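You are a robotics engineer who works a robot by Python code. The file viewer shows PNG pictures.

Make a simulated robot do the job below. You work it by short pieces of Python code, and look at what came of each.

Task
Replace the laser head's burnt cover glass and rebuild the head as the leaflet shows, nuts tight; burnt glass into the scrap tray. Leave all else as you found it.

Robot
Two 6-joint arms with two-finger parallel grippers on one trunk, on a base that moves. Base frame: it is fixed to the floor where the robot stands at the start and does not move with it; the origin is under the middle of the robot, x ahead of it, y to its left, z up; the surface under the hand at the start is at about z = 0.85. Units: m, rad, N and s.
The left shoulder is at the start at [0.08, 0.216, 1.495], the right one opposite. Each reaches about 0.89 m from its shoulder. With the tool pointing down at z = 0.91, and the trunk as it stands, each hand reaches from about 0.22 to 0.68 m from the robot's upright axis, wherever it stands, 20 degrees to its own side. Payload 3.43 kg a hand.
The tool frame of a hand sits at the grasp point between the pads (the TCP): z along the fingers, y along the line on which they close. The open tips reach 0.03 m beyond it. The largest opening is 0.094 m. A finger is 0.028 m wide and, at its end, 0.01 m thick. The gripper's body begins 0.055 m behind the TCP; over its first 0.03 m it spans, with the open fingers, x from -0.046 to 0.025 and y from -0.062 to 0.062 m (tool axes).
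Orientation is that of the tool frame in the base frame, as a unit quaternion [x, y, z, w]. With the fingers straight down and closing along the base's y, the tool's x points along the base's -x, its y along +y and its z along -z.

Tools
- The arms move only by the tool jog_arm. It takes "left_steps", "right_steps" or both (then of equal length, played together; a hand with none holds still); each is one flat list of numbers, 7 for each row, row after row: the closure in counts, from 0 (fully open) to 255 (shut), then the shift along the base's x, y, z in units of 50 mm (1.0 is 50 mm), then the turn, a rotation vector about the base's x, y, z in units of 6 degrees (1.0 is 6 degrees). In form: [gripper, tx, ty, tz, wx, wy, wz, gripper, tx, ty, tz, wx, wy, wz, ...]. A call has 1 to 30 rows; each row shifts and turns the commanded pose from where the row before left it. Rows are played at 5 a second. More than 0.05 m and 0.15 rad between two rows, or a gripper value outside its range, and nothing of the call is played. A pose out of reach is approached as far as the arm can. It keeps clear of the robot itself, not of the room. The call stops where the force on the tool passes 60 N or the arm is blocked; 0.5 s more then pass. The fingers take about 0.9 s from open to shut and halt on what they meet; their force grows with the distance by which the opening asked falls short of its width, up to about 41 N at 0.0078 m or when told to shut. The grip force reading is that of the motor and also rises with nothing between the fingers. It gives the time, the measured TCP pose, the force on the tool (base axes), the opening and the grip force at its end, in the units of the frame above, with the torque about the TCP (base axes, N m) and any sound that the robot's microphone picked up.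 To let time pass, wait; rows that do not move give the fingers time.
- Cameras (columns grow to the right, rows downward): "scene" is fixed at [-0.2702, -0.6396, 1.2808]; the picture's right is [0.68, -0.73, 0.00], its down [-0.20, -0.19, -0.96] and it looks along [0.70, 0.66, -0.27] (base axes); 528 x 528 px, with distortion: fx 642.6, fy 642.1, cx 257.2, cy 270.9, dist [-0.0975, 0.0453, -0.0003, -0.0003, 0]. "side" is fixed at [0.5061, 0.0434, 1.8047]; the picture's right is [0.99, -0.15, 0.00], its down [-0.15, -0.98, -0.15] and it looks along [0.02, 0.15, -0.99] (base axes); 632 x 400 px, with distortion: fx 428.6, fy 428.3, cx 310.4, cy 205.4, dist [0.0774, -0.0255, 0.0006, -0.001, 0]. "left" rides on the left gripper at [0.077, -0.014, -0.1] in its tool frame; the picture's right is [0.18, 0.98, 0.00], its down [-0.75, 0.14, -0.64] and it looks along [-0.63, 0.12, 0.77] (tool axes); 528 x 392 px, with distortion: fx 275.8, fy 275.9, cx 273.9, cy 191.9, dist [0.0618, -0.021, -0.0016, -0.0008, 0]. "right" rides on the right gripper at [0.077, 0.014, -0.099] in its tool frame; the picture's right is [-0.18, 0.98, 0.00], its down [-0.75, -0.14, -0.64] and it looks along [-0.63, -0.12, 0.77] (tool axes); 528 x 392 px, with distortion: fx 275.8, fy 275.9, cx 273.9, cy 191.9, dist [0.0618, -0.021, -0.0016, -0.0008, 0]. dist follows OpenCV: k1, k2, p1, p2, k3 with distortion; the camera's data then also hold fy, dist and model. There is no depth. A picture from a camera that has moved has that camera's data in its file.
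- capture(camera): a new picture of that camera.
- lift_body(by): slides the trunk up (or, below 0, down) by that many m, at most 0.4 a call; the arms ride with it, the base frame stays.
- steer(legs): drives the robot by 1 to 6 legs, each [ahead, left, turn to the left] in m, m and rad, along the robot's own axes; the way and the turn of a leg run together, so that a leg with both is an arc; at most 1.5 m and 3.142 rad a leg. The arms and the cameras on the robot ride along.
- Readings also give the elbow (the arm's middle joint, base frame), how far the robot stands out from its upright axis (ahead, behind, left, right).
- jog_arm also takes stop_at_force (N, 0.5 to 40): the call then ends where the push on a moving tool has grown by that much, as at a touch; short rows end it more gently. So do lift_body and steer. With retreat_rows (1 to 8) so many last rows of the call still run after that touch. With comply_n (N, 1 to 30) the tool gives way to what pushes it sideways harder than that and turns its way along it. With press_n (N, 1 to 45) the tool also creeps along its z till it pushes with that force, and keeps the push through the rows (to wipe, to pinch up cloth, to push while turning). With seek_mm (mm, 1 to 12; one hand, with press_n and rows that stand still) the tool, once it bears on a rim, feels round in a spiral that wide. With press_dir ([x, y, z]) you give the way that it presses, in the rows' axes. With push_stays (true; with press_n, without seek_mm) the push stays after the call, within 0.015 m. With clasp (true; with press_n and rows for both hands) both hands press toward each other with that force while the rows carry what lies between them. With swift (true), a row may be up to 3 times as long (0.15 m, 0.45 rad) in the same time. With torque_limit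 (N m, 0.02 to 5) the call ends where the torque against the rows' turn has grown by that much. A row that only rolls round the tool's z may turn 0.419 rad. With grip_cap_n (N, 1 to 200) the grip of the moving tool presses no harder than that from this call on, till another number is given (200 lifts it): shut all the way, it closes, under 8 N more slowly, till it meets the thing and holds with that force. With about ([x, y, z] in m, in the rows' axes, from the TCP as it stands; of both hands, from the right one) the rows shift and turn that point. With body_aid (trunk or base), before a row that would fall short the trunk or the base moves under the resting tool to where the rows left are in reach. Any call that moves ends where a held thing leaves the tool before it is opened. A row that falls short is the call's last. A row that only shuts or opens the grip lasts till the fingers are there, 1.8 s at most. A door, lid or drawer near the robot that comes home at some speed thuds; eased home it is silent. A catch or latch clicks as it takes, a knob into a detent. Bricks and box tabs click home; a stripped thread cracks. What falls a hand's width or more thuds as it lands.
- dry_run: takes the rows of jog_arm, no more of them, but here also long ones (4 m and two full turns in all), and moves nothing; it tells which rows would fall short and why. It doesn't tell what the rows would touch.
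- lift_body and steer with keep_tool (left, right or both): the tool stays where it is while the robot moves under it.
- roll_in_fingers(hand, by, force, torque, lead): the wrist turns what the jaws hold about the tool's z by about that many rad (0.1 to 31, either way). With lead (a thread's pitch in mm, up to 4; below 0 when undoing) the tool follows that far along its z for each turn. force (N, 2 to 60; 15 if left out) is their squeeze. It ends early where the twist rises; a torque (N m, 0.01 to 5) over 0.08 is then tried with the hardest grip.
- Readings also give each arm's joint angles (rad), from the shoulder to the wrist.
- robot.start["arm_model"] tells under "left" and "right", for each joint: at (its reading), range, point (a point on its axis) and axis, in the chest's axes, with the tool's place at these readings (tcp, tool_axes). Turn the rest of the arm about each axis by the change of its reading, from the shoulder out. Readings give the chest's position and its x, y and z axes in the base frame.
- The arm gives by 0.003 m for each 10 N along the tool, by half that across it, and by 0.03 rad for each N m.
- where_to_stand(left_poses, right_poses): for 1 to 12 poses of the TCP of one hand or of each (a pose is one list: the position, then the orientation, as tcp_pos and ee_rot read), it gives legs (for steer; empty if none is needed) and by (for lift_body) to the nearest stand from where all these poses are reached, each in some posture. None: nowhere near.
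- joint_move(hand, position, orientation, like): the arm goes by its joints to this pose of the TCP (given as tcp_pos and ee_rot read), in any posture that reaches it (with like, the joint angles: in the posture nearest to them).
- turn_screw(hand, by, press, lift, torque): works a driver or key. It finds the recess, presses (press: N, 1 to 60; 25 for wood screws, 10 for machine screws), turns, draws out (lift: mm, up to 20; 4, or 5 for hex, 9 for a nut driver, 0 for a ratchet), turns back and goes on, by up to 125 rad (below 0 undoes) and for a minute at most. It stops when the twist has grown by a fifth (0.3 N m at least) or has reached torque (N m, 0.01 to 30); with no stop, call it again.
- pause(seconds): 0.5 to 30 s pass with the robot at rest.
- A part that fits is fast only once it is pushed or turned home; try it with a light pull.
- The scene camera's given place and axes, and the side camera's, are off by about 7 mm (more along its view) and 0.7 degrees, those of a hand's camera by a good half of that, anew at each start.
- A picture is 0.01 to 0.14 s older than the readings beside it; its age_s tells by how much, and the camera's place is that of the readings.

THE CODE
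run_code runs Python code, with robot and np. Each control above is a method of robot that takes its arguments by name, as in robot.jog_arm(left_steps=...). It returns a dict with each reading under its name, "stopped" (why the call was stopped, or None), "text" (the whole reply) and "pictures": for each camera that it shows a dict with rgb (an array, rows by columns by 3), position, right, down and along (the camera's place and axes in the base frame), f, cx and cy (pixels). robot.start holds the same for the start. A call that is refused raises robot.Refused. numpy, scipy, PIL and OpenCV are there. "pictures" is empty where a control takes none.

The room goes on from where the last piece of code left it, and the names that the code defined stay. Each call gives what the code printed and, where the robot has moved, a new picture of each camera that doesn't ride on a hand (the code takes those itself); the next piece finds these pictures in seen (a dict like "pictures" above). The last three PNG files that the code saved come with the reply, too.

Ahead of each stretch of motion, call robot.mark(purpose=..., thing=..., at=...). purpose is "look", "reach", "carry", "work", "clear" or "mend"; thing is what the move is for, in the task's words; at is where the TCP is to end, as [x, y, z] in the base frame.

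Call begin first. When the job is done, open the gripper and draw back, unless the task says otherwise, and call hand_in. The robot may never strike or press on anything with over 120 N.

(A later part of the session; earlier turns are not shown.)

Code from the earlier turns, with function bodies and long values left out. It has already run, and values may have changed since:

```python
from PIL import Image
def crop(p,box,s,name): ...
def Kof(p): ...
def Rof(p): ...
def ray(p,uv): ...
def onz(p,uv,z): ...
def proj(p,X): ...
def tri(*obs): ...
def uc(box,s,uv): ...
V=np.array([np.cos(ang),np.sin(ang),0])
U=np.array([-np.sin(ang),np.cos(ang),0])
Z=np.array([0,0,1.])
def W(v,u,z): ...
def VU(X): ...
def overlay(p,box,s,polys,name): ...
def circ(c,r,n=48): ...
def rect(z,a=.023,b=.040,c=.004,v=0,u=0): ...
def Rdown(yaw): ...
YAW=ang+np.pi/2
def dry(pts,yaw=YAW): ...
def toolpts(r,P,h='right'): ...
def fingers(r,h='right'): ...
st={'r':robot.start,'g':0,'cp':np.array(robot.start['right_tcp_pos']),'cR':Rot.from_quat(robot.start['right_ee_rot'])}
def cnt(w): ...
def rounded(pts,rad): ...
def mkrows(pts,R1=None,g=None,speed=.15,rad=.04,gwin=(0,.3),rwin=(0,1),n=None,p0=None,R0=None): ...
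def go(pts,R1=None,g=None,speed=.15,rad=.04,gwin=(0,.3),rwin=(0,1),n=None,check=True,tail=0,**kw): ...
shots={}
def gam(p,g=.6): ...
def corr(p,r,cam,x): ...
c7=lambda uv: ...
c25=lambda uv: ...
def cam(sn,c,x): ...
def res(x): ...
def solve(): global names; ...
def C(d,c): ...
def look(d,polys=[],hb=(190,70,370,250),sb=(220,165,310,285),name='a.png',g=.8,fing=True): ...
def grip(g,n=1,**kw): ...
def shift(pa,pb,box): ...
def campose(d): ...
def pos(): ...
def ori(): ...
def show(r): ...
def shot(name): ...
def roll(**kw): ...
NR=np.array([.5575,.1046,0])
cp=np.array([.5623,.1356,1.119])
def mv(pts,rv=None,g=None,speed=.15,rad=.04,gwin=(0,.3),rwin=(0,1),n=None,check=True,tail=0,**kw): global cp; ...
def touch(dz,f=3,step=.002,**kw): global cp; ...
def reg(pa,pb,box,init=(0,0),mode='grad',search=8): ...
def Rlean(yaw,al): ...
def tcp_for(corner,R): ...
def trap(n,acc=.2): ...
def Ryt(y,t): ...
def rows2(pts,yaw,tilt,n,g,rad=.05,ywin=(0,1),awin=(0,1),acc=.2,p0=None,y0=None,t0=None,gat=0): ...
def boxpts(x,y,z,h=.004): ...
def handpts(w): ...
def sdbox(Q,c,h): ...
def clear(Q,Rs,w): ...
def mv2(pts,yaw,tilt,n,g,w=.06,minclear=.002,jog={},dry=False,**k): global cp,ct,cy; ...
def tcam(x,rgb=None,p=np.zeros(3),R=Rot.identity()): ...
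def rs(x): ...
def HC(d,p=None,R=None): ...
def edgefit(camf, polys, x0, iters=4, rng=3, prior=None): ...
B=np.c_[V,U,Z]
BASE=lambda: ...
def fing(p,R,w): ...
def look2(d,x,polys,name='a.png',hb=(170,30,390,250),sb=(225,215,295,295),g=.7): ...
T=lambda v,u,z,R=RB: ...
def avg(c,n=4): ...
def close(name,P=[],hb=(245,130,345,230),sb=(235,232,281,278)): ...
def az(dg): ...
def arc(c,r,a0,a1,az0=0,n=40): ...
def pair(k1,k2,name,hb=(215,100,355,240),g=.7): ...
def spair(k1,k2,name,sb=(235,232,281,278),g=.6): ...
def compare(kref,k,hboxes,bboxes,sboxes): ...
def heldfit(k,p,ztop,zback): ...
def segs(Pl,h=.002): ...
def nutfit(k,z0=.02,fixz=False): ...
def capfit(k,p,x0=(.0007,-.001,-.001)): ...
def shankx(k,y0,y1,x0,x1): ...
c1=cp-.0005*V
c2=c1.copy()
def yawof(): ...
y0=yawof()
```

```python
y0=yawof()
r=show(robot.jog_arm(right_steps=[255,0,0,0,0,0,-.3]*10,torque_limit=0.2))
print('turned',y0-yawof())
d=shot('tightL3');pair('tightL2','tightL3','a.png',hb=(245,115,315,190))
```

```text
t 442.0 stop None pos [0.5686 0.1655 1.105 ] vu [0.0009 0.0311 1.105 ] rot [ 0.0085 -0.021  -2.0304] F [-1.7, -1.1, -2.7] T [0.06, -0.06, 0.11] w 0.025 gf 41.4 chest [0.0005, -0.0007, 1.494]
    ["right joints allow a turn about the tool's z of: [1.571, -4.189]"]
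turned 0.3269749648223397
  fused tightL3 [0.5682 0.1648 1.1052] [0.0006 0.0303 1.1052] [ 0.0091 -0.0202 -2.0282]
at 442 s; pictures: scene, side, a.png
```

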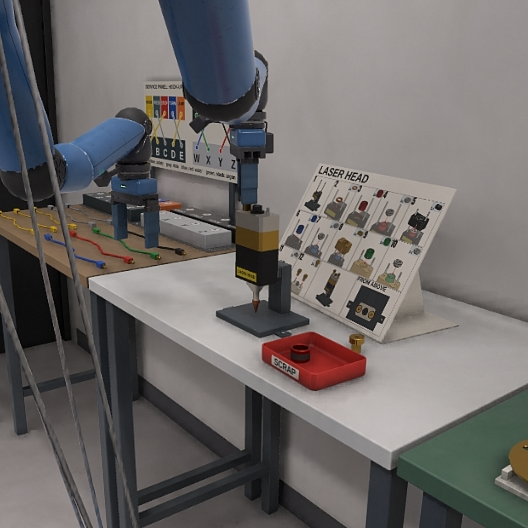

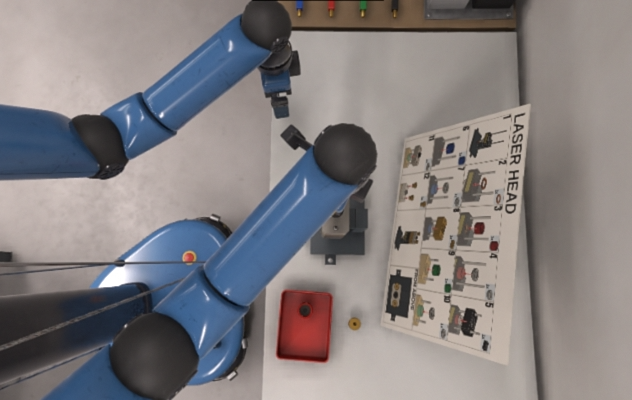

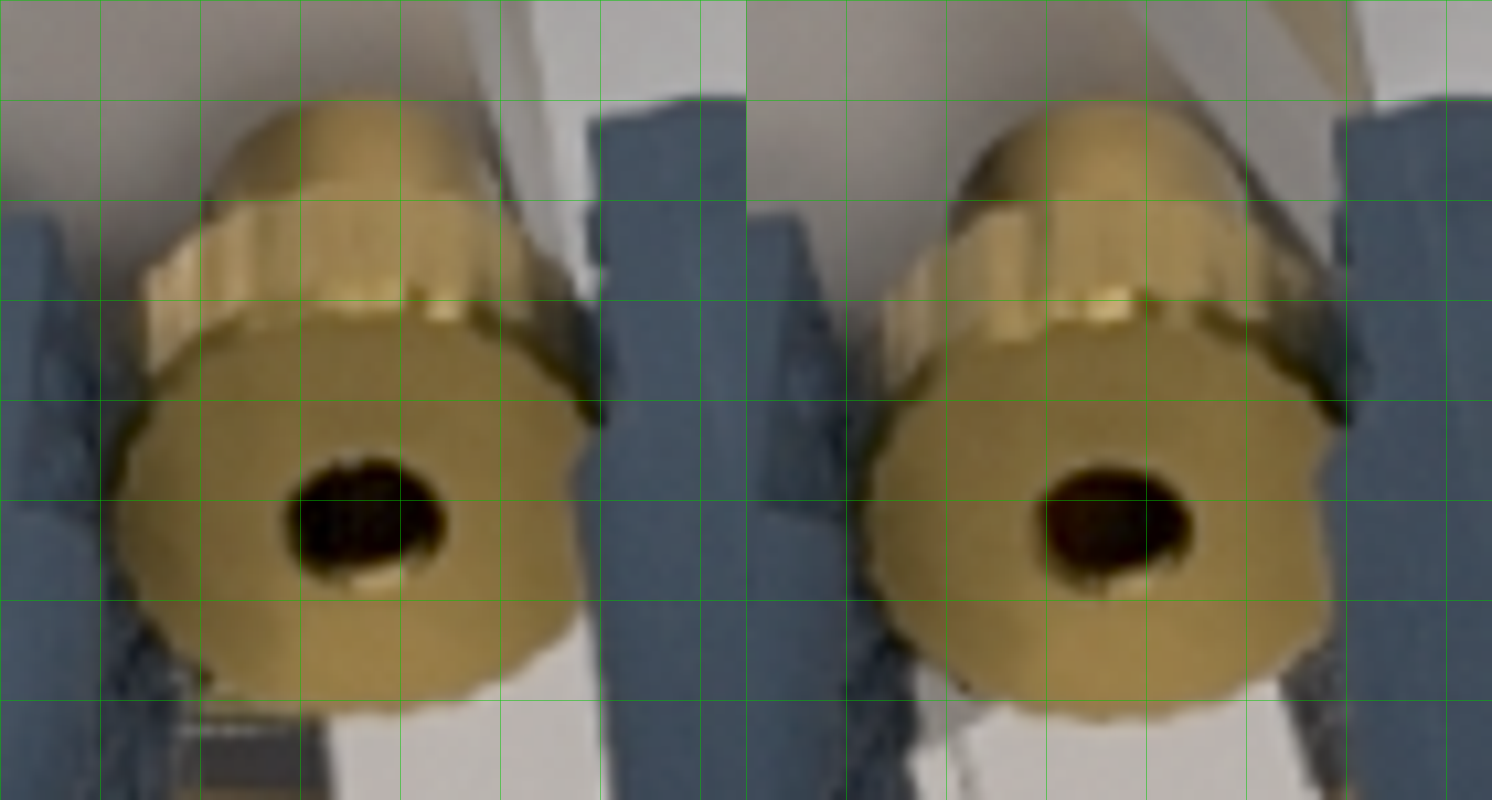

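```python
print([l for l in st['r']['text'].split('\n') if 'sound' in l or 'heard' in l])
r=show(robot.jog_arm(right_steps=[255,0,0,.02,0,0,0]*3+[255,0,0,0,0,0,0]*2,stop_at_force=9))
d=shot('pullL');spair('tightL3','pullL','b.png',sb=(222,178,272,228))
robot.mark(purpose='clear',thing='left nut',at=list(W(0,.031,1.15)))
grip(cnt(.040))
d=shot('relL2')
```

```text
[]
t 443.2 stop None pos [0.5686 0.1655 1.1051] vu [0.0009 0.0311 1.1051] rot [ 0.0054 -0.0174 -2.0323] F [-1.3, -1.9, -7.0] T [0.06, -0.07, 0.02] w 0.025 gf 40.8 chest [0.0008, -0.0008, 1.494]
    ["right joints allow a turn about the tool's z of: [1.571, -4.189]"]
  fused pullL [0.5681 0.1649 1.1055] [0.0005 0.0304 1.1055] [ 0.0068 -0.0182 -2.0317]
t 444.6 stop None pos [0.5689 0.1655 1.1056] vu [0.0012 0.0311 1.1056] rot [ 0.0054 -0.0174 -2.0323] F [0.8, 0.2, -0.4] T [0.01, 0.0, 0.01] w 0.0399 gf 0.0 chest [0.0004, -0.0007, 1.4941]
    ["right joints allow a turn about the tool's z of: [1.571, -4.189]"]
  fused relL2 [0.5681 0.1649 1.1057] [0.0005 0.0304 1.1057] [ 0.0057 -0.0177 -2.032 ]
at 445 s; pictures: scene, side, b.png
```

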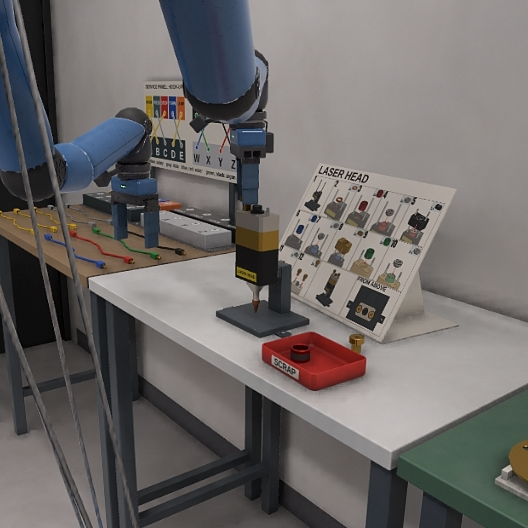

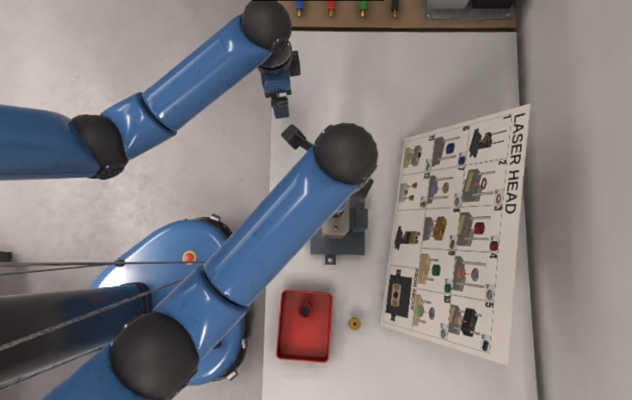

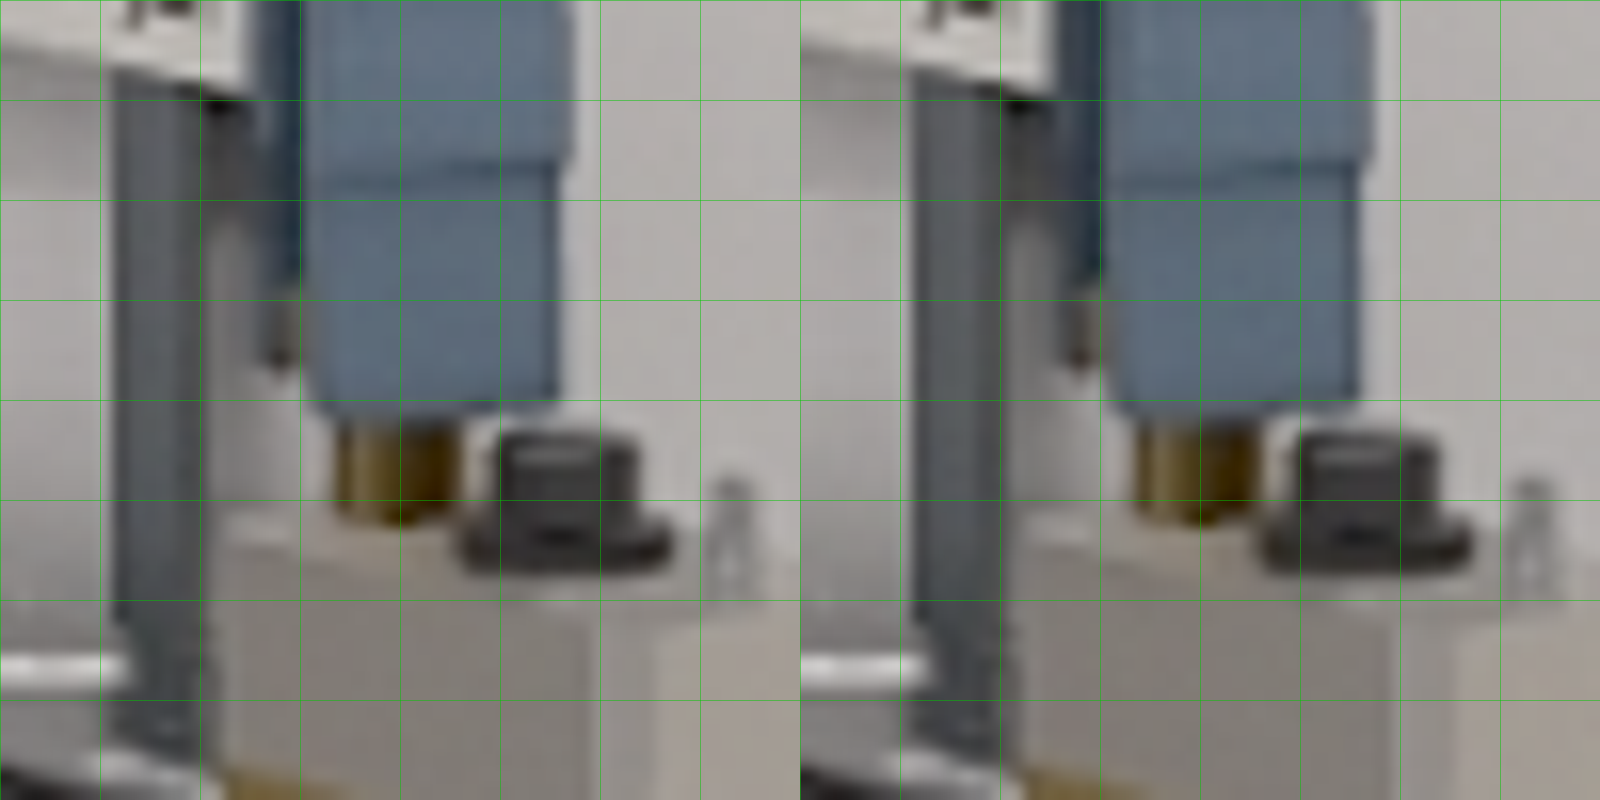

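```python
pR=np.array([.5781,-.0842,.8955])
robot.mark(purpose='reach',thing='right nut',at=list(pR))
go([pos()+.045*Z,W(.06,-.11,1.14),pR+.105*Z,pR],Rdown(YAW),g=cnt(.040),n=28,rad=[.022,.08,.06],rwin=(.04,.8))
d=shot('atR3');cp=pos()
xx=nutfit('atR3',.0195)
pair('relR','atR3','a.png',hb=(215,100,345,230));spair('relR','atR3','b.png',sb=(335,315,385,365))
```

```text
t 450.6 stop None pos [ 0.5798 -0.0825  0.8989] vu [ 0.052  -0.2119  0.8989] rot [ 0.0074  0.0037 -0.0006] F [0.3, -0.4, 0.0] T [0.05, 0.02, -0.02] w 0.0399 gf 0.1 chest [0.0004, -0.0008, 1.494]
    ["right joints allow a turn about the tool's z of: [4.014, -1.745]"]
  fused atR3 [ 0.5797 -0.083   0.899 ] [ 0.052  -0.2124  0.899 ] [ 0.0063  0.0036 -0.0005]
atR3 hole [0.0033 0.0006 0.0195] rim [0.0035 0.0012 0.0195 0.0122] 0.13 40
at 451 s; pictures: scene, side, a.png, b.png
```

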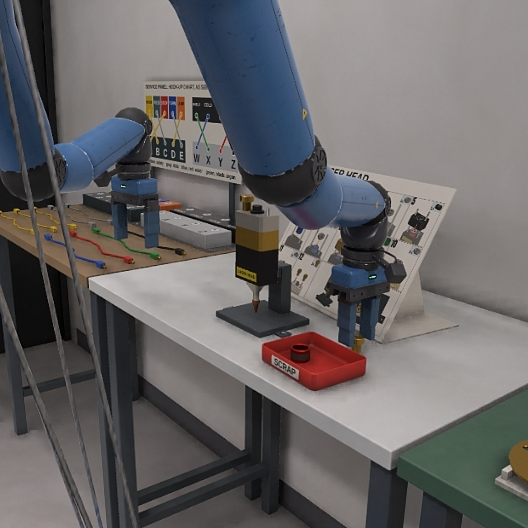

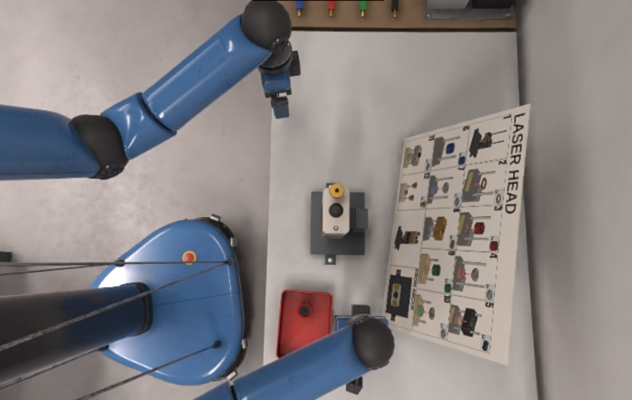

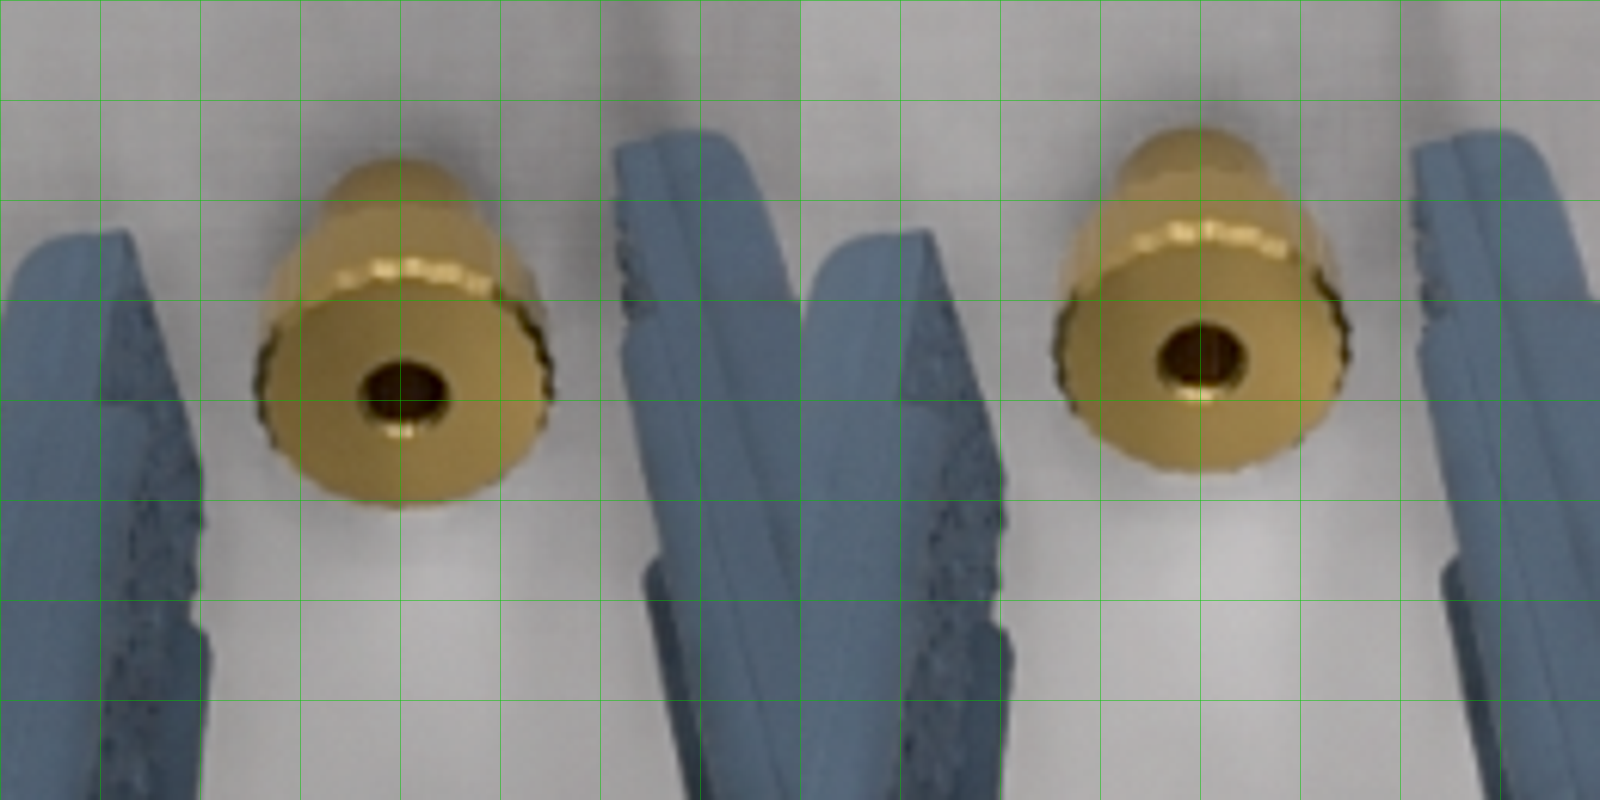

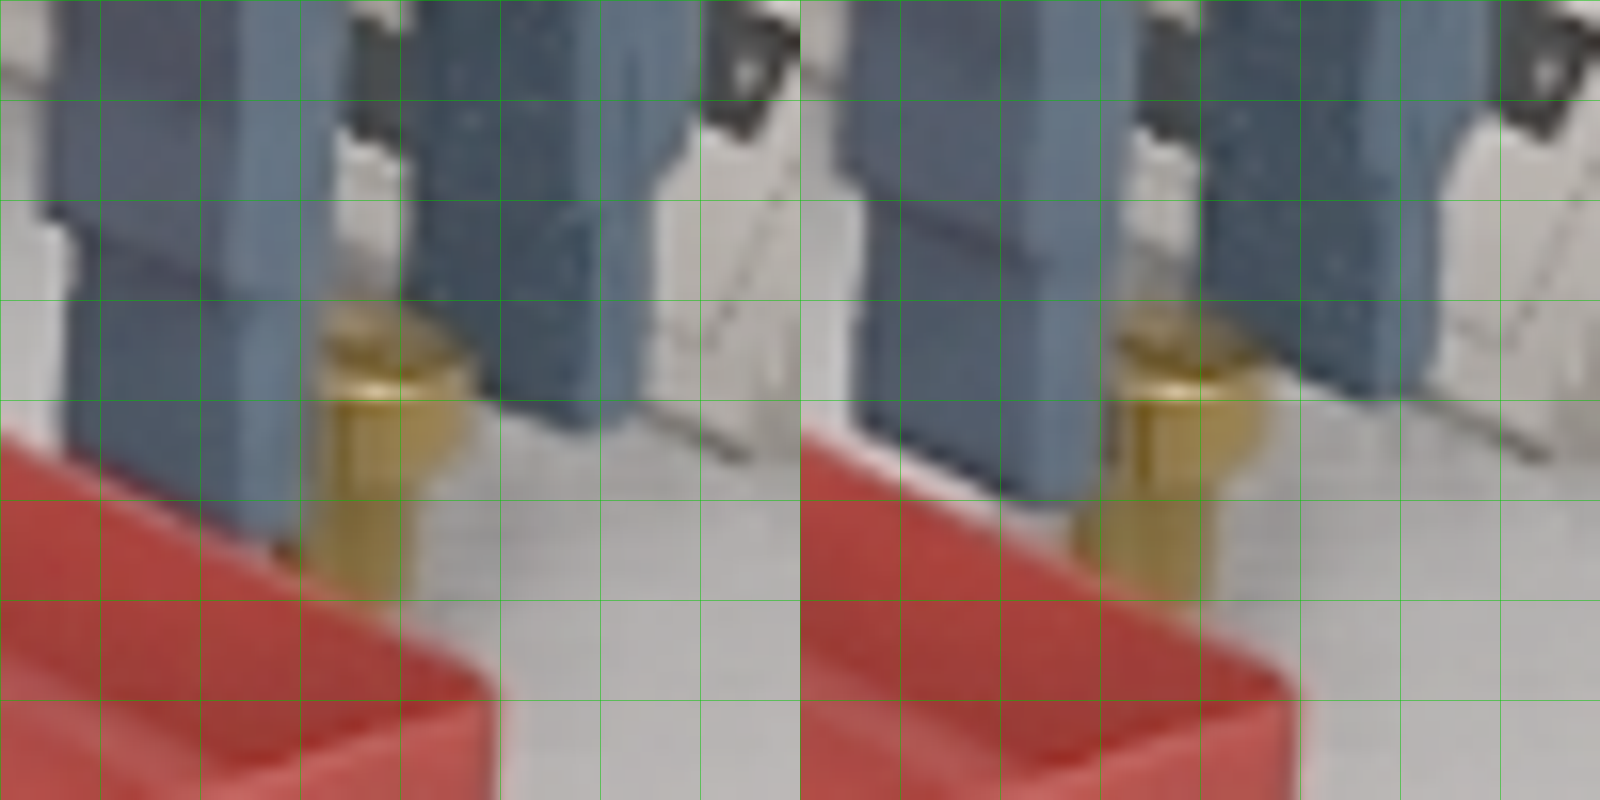

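```python
mv([cp-.0016*U-.0007*V-.003*Z],rv=[-.005,-.004,0],n=2,check=False)
r=grip(255,grip_cap_n=20)
d=shot('gripR3');nutfit('gripR3',.020);assert .023<r['right_width']<.027
robot.mark(purpose='carry',thing='right nut',at=list(W(0,-.031,1.11)))
qR=NR.copy()
mv([cp+.1*Z,W(.05,-.11,1.135),qR+1.146*Z,qR+1.128*Z],g=255,speed=.12,rad=[.05,.06,.012])
d=shot('preR')
def capfit(k,p,x0=(.0007,-.001,-.001)):
    d=shots[k]
    x,e,n=edgefit(lambda x:HC(d,p+B@x,Rdown(YAW)),lambda x:segs(rect(1.0592,.023,.04,.005))+[arc(W(0,-.031,1.0592),.0045,200,340)],x0)
    print(k,'hand offset',x,round(e,2),n,'true vu',VU(p+B@x)); return x
x=capfit('preR',cp,(0,0,0))
for k in ('liftR2','gripR','gripR2'): capfit(k,shots[k]['p'],(0,0,0));nutfit(k,.020)
nutfit('preR',.020)
print('seated',shankx('aboveR',208,213,263,276),'lift',shankx('liftR2',194,198,260,278),'now',shankx('preR',199,202,260,278))
pair('liftR2','preR','a.png',hb=(200,60,360,220));spair('liftR2','preR','b.png',sb=(238,175,288,225))
```

```text
t 451.5 stop None pos [ 0.578  -0.0839  0.8966] vu [ 0.0505 -0.2136  0.8966] rot [ 0.      0.     -0.0006] F [1.0, -0.4, -0.6] T [0.01, 0.0, 0.02] w 0.0399 gf 0.0 chest [0.0005, -0.0008, 1.494]
    ["right joints allow a turn about the tool's z of: [4.014, -1.745]"]
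  cp [ 0.5787 -0.0845  0.896 ] [ 0.0513 -0.214   0.896 ]
t 453.3 stop None pos [ 0.5779 -0.0838  0.8969] vu [ 0.0504 -0.2135  0.8969] rot [-0.0028  0.0002 -0.0006] F [1.4, -0.3, 0.4] T [-0.01, 0.03, 0.0] w 0.0248 gf 18.8 chest [0.0003, -0.0009, 1.4941]
    ["right joints allow a turn about the tool's z of: [4.014, -1.745]"]
  fused gripR3 [ 0.5782 -0.0843  0.8975] [ 0.0507 -0.2139  0.8975] [-0.0023  0.0004 -0.0005]
gripR3 hole [-0.0007 -0.      0.02  ] rim [-0.0012 -0.      0.02    0.0118] 0.14 35
t 456.8 stop None pos [0.5566 0.1054 1.1276] vu [-0.0012 -0.0302  1.1276] rot [-0.0028  0.0002 -0.0006] F [0.4, 0.4, -0.8] T [0.01, 0.02, -0.01] w 0.0248 gf 18.9 chest [0.0006, -0.001, 1.494]
    ["right joints allow a turn about the tool's z of: [3.84, -2.094]"]
  cp [0.5575 0.1046 1.128 ] [-0.0002 -0.0308  1.128 ]
  fused preR [0.5566 0.1046 1.1277] [-0.0011 -0.031   1.1277] [-0.0017 -0.0001 -0.0012]
preR hand offset [-0.0011 -0.0038  0.0013] 0.35 56 true vu [-0.0013 -0.0347  1.1293]
liftR2 hand offset [ 0.0002 -0.0026  0.0006] 0.39 78 true vu [ 0.0003 -0.0343  1.1376]
liftR2 hole [-0.0008  0.001   0.02  ] rim [0.0005 0.0004 0.02   0.0131] 0.1 30
Traceback (most recent call last):
  File "code71", line 14, in <module>
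    for k in ('liftR2','gripR','gripR2'): capfit(k,shots[k]['p'],(0,0,0));nutfit(k,.020)
                                                   ~~~~~~~~^^^^^
KeyError: 'p'
at 457 s; pictures: scene, side
```

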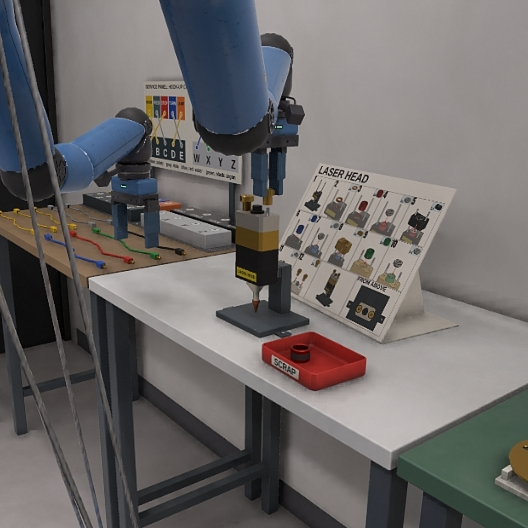

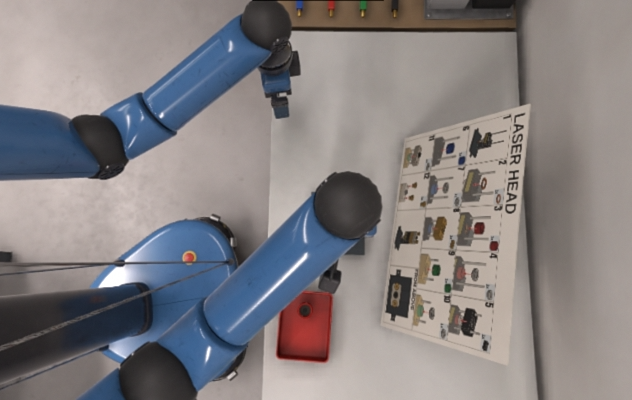

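```python
print('seated',shankx('aboveR',208,213,263,276),'lift',shankx('liftR2',194,198,260,278),'now',shankx('preR',199,202,260,278))
ims=[]
for k,p in (('liftR2',shots['liftR2']['p']),('preR',cp)):
    d=shots[k]
    near=lambda x:segs(rect(1.0592,.023,.04,.005)[[0,1,2,3]])+segs(rect(1.0325,.023,.04,.005)[[1,2]])+[np.linspace(W(s*.023,-.034,1.0592),W(s*.023,-.022,1.0592),8) for s in(1,-1)]
    x,e,n=edgefit(lambda x:HC(d,p+B@np.r_[x,0],d['R']),near,[0,-.001]);x=np.r_[x,0];print(k,x,e,n,VU(p+B@x))
    c=HC(d,p+B@x,d['R']); zt=p[2]-.0205
    ims.append(overlay(gam(c,.7),(225,70,335,230),6,[rect(1.0592,.023,.04,.005),circ(W(0,-.031,1.0592),.0045),circ(W(0,-.031,zt),.0127),circ(W(0,-.031,zt-.028),.0085),circ(W(0,.031,1.087),.0127)],None))
Image.fromarray(np.hstack(ims)).save('a.png')
spair('liftR2','preR','b.png',sb=(238,175,288,225))
```

```text
seated 267.3445397284059 lift 267.9419335637393 now 267.10944462737524
liftR2 [ 0.0005 -0.0004  0.    ] 0.09895927549527832 39 [ 0.0006 -0.0321  1.137 ]
preR [-0.0013 -0.0016  0.    ] 0.09637813017271502 34 [-0.0015 -0.0324  1.128 ]
at 457 s; pictures: a.png, b.png
```

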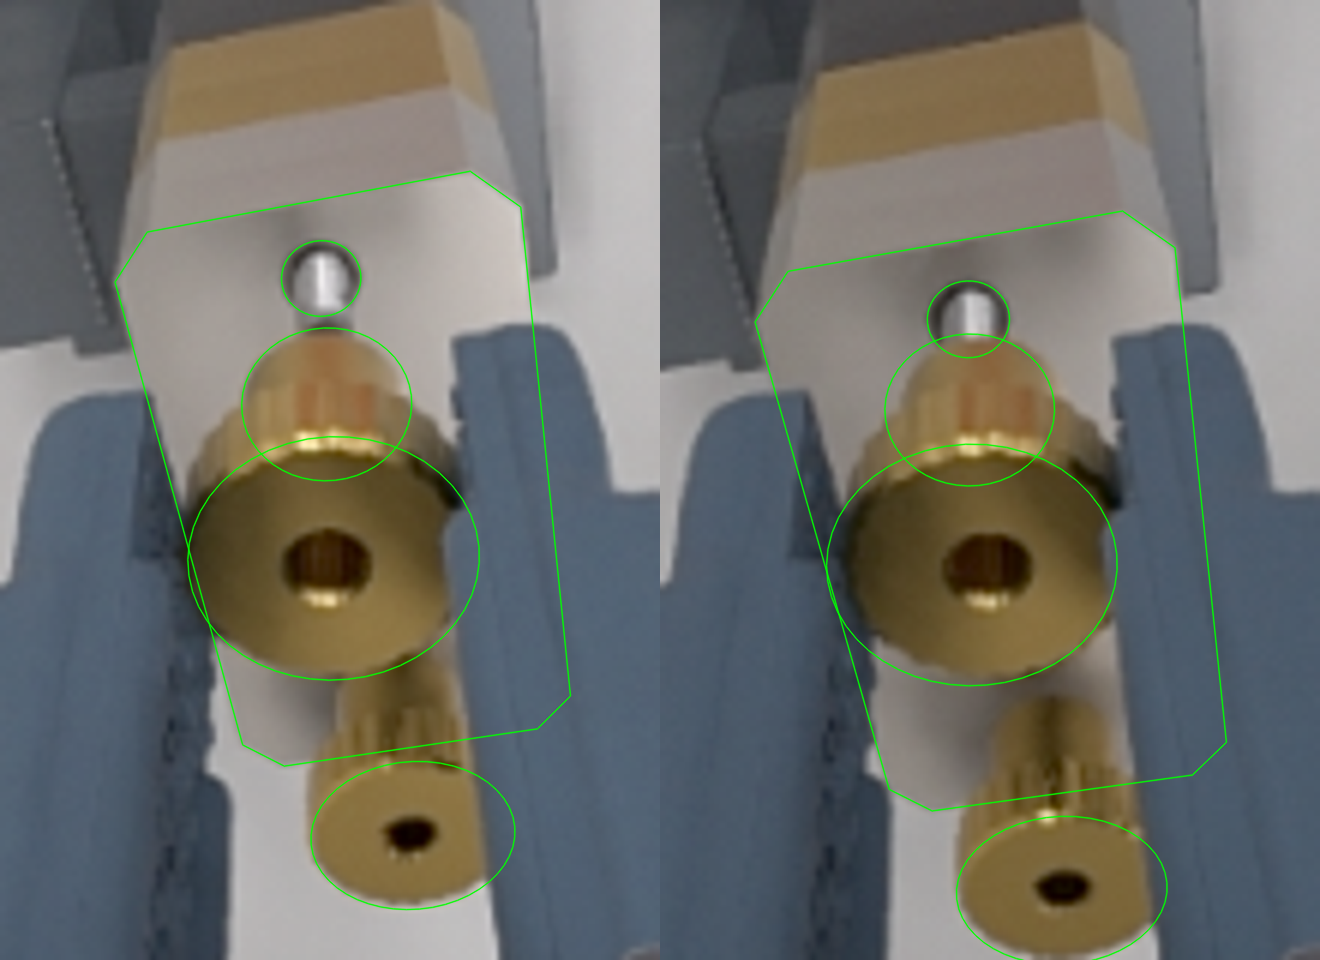

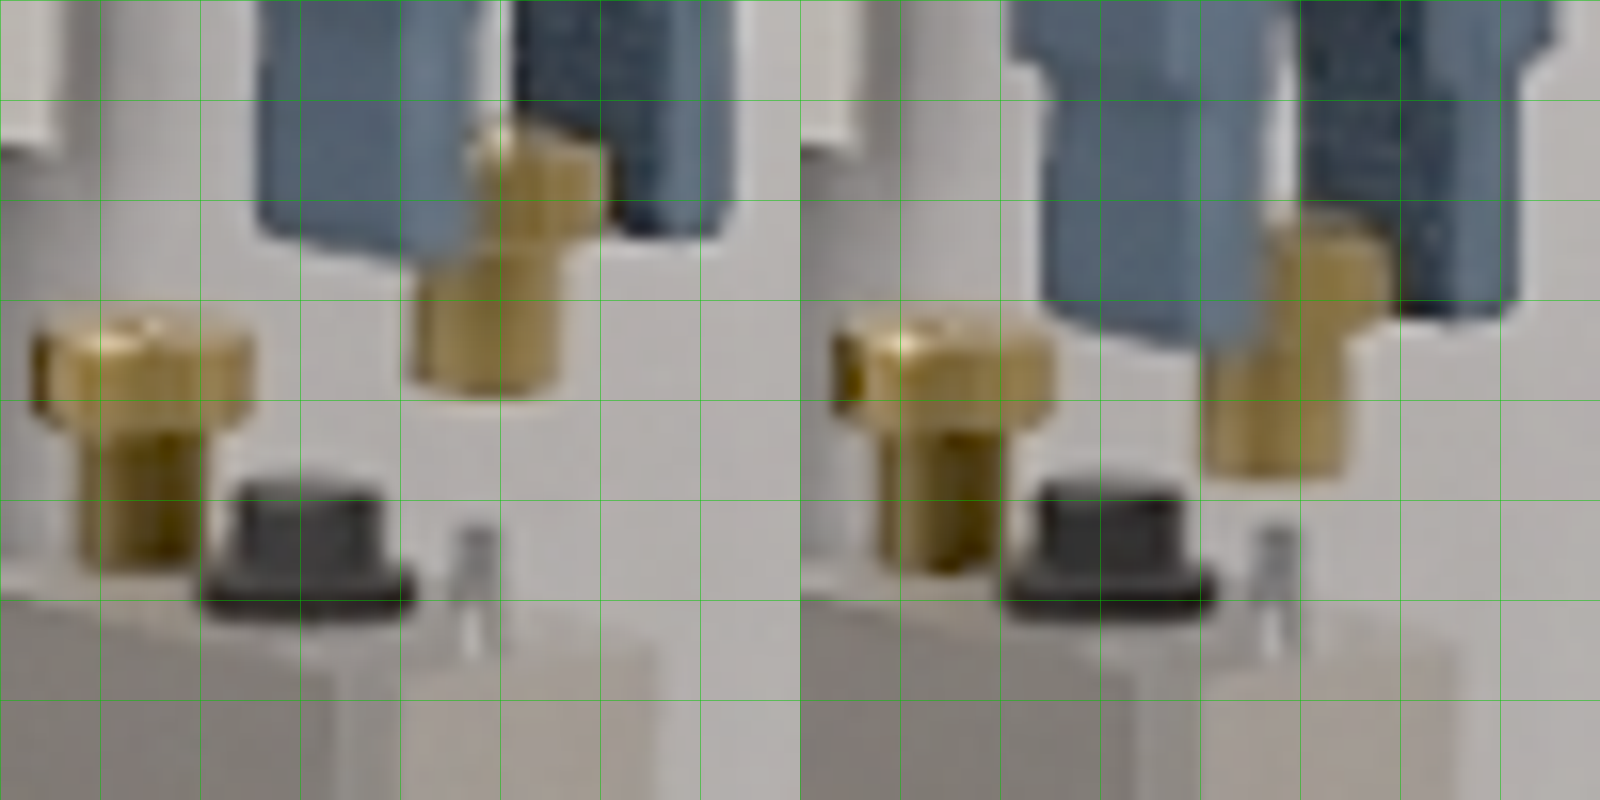

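```python
c1=cp+.001*V
c2=c1.copy();c2[2]=1.1065
r=mv([c1-.003*Z,c2],g=255,n=12,rad=.001,check=False,stop_at_force=4)
d=shot('onR')
pair('gripR2','onR','a.png',hb=(200,60,360,220));spair('gripR2','onR','b.png',sb=(238,180,288,230))
```

```text
t 459.4 stop stopped in row 10 (right hand): the force on the tool changed by as much as was asked; the commanded pose now lies on the row's line, as far along as the tool got pos [0.5574 0.1027 1.1128] vu [-0.     -0.0327  1.1128] rot [-0.0015 -0.0013 -0.0019] F [1.2, -1.6, 1.6] T [-0.07, 0.01, -0.02] w 0.0248 gf 18.8 chest [-0.0001, -0.001, 1.4947]
    ["right joints allow a turn about the tool's z of: [3.84, -2.094]", "stopped in row 10 (right hand): the force on the tool changed by as much as was asked; the commanded pose now lies on the row's line, as far along as the tool got"]
  cp [0.5585 0.1044 1.1128] [ 0.0008 -0.0308  1.1128]
  fused onR [0.5577 0.103  1.1125] [ 0.0002 -0.0323  1.1125] [-0.0016 -0.0013 -0.0018]
at 459 s; pictures: scene, side, a.png, b.png
```

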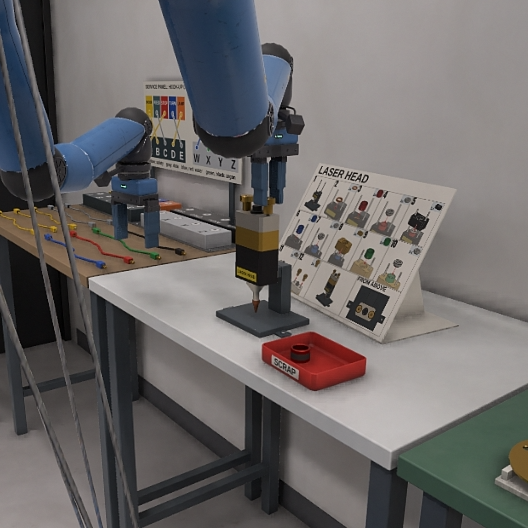

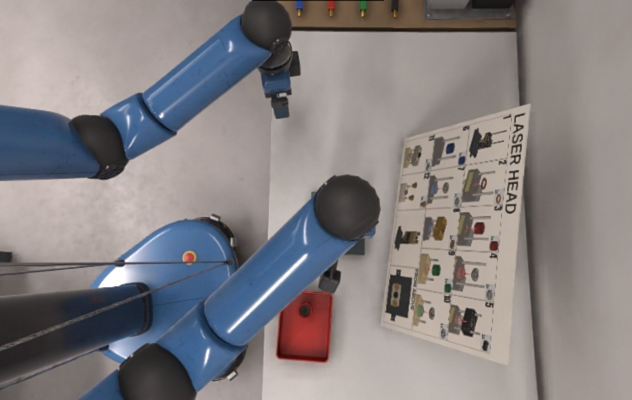

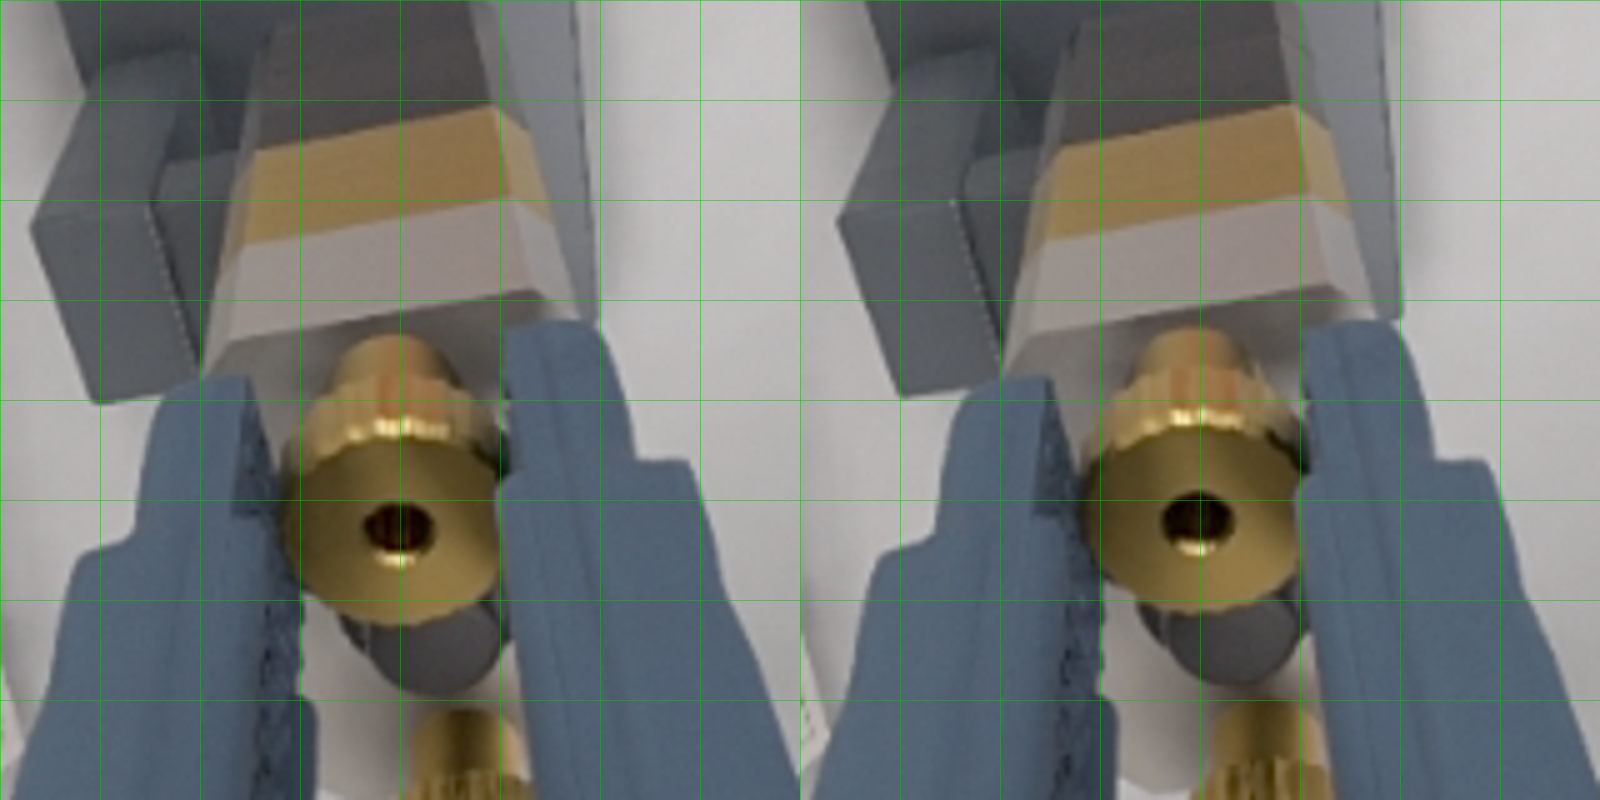

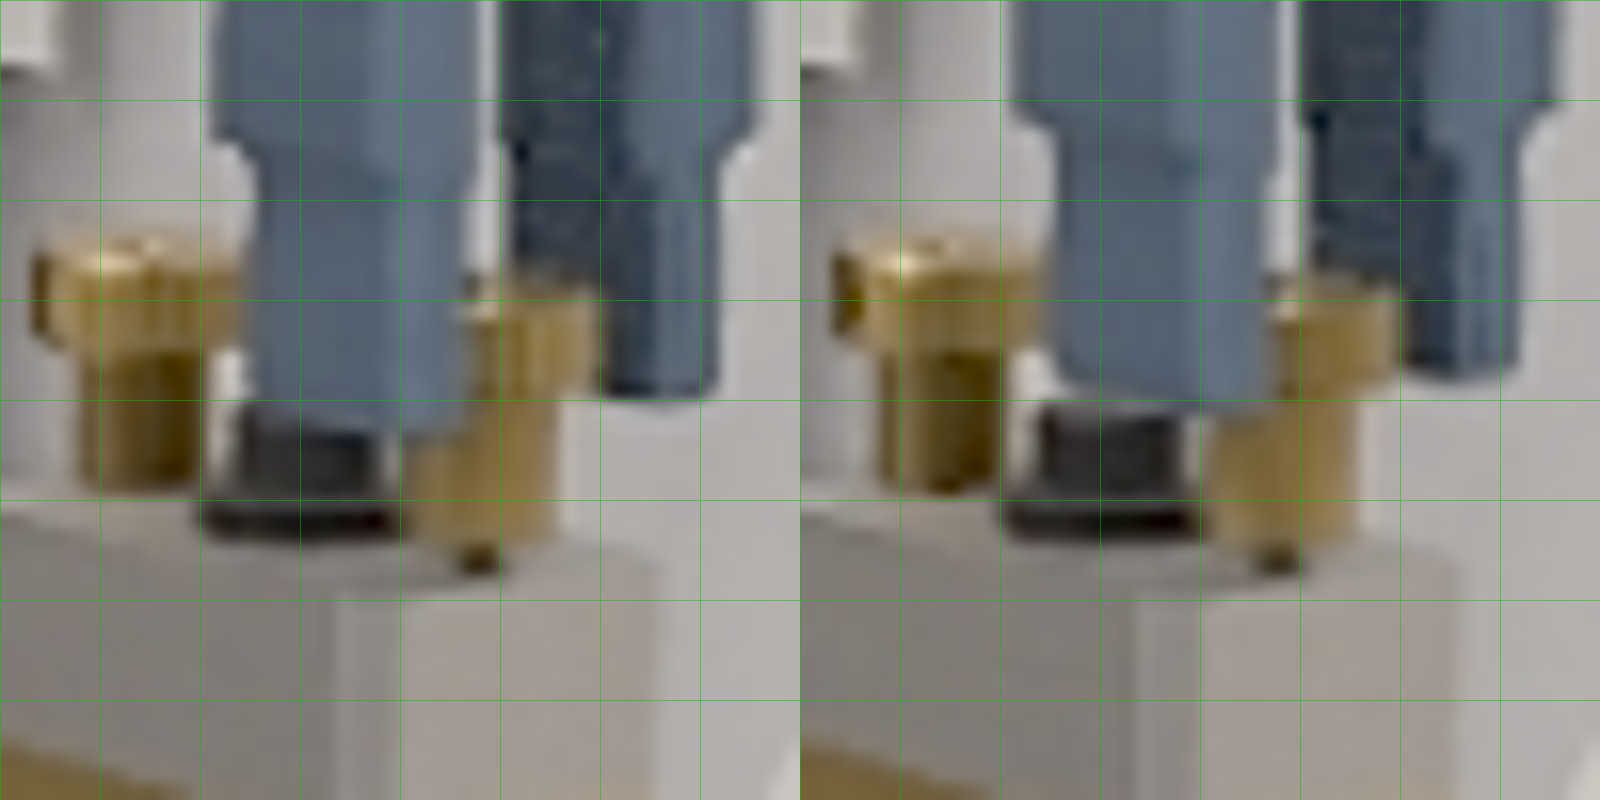

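```python
robot.mark(purpose='work',thing='right nut',at=list(W(0,-.031,1.108)))
r=roll(by=31,force=20,torque=0.35,lead=1.0)
d=shot('tightR')
pair('atR','tightR','a.png',hb=(200,60,360,220));spair('atR','tightR','b.png',sb=(238,180,288,230))
```

```text
t 526.1 stop the twist at the wrist rose to the torque asked for pos [0.5577 0.1048 1.1069] vu [-0.0001 -0.0306  1.1069] rot [-0.0065 -0.0082 -0.7738] F [0.1, 0.0, -0.3] T [0.0, -0.02, -0.02] w 0.0394 gf 0.1 chest [0.0008, 0.0001, 1.4944]
    ['fingers rolled: 25.482', 'strokes: 11', 'stopped: the twist at the wrist rose to the torque asked for']
  fused tightR [0.5583 0.1044 1.1076] [ 0.0006 -0.0309  1.1076] [-0.0068 -0.0088 -0.7735]
at 526 s; pictures: scene, side, a.png, b.png
```

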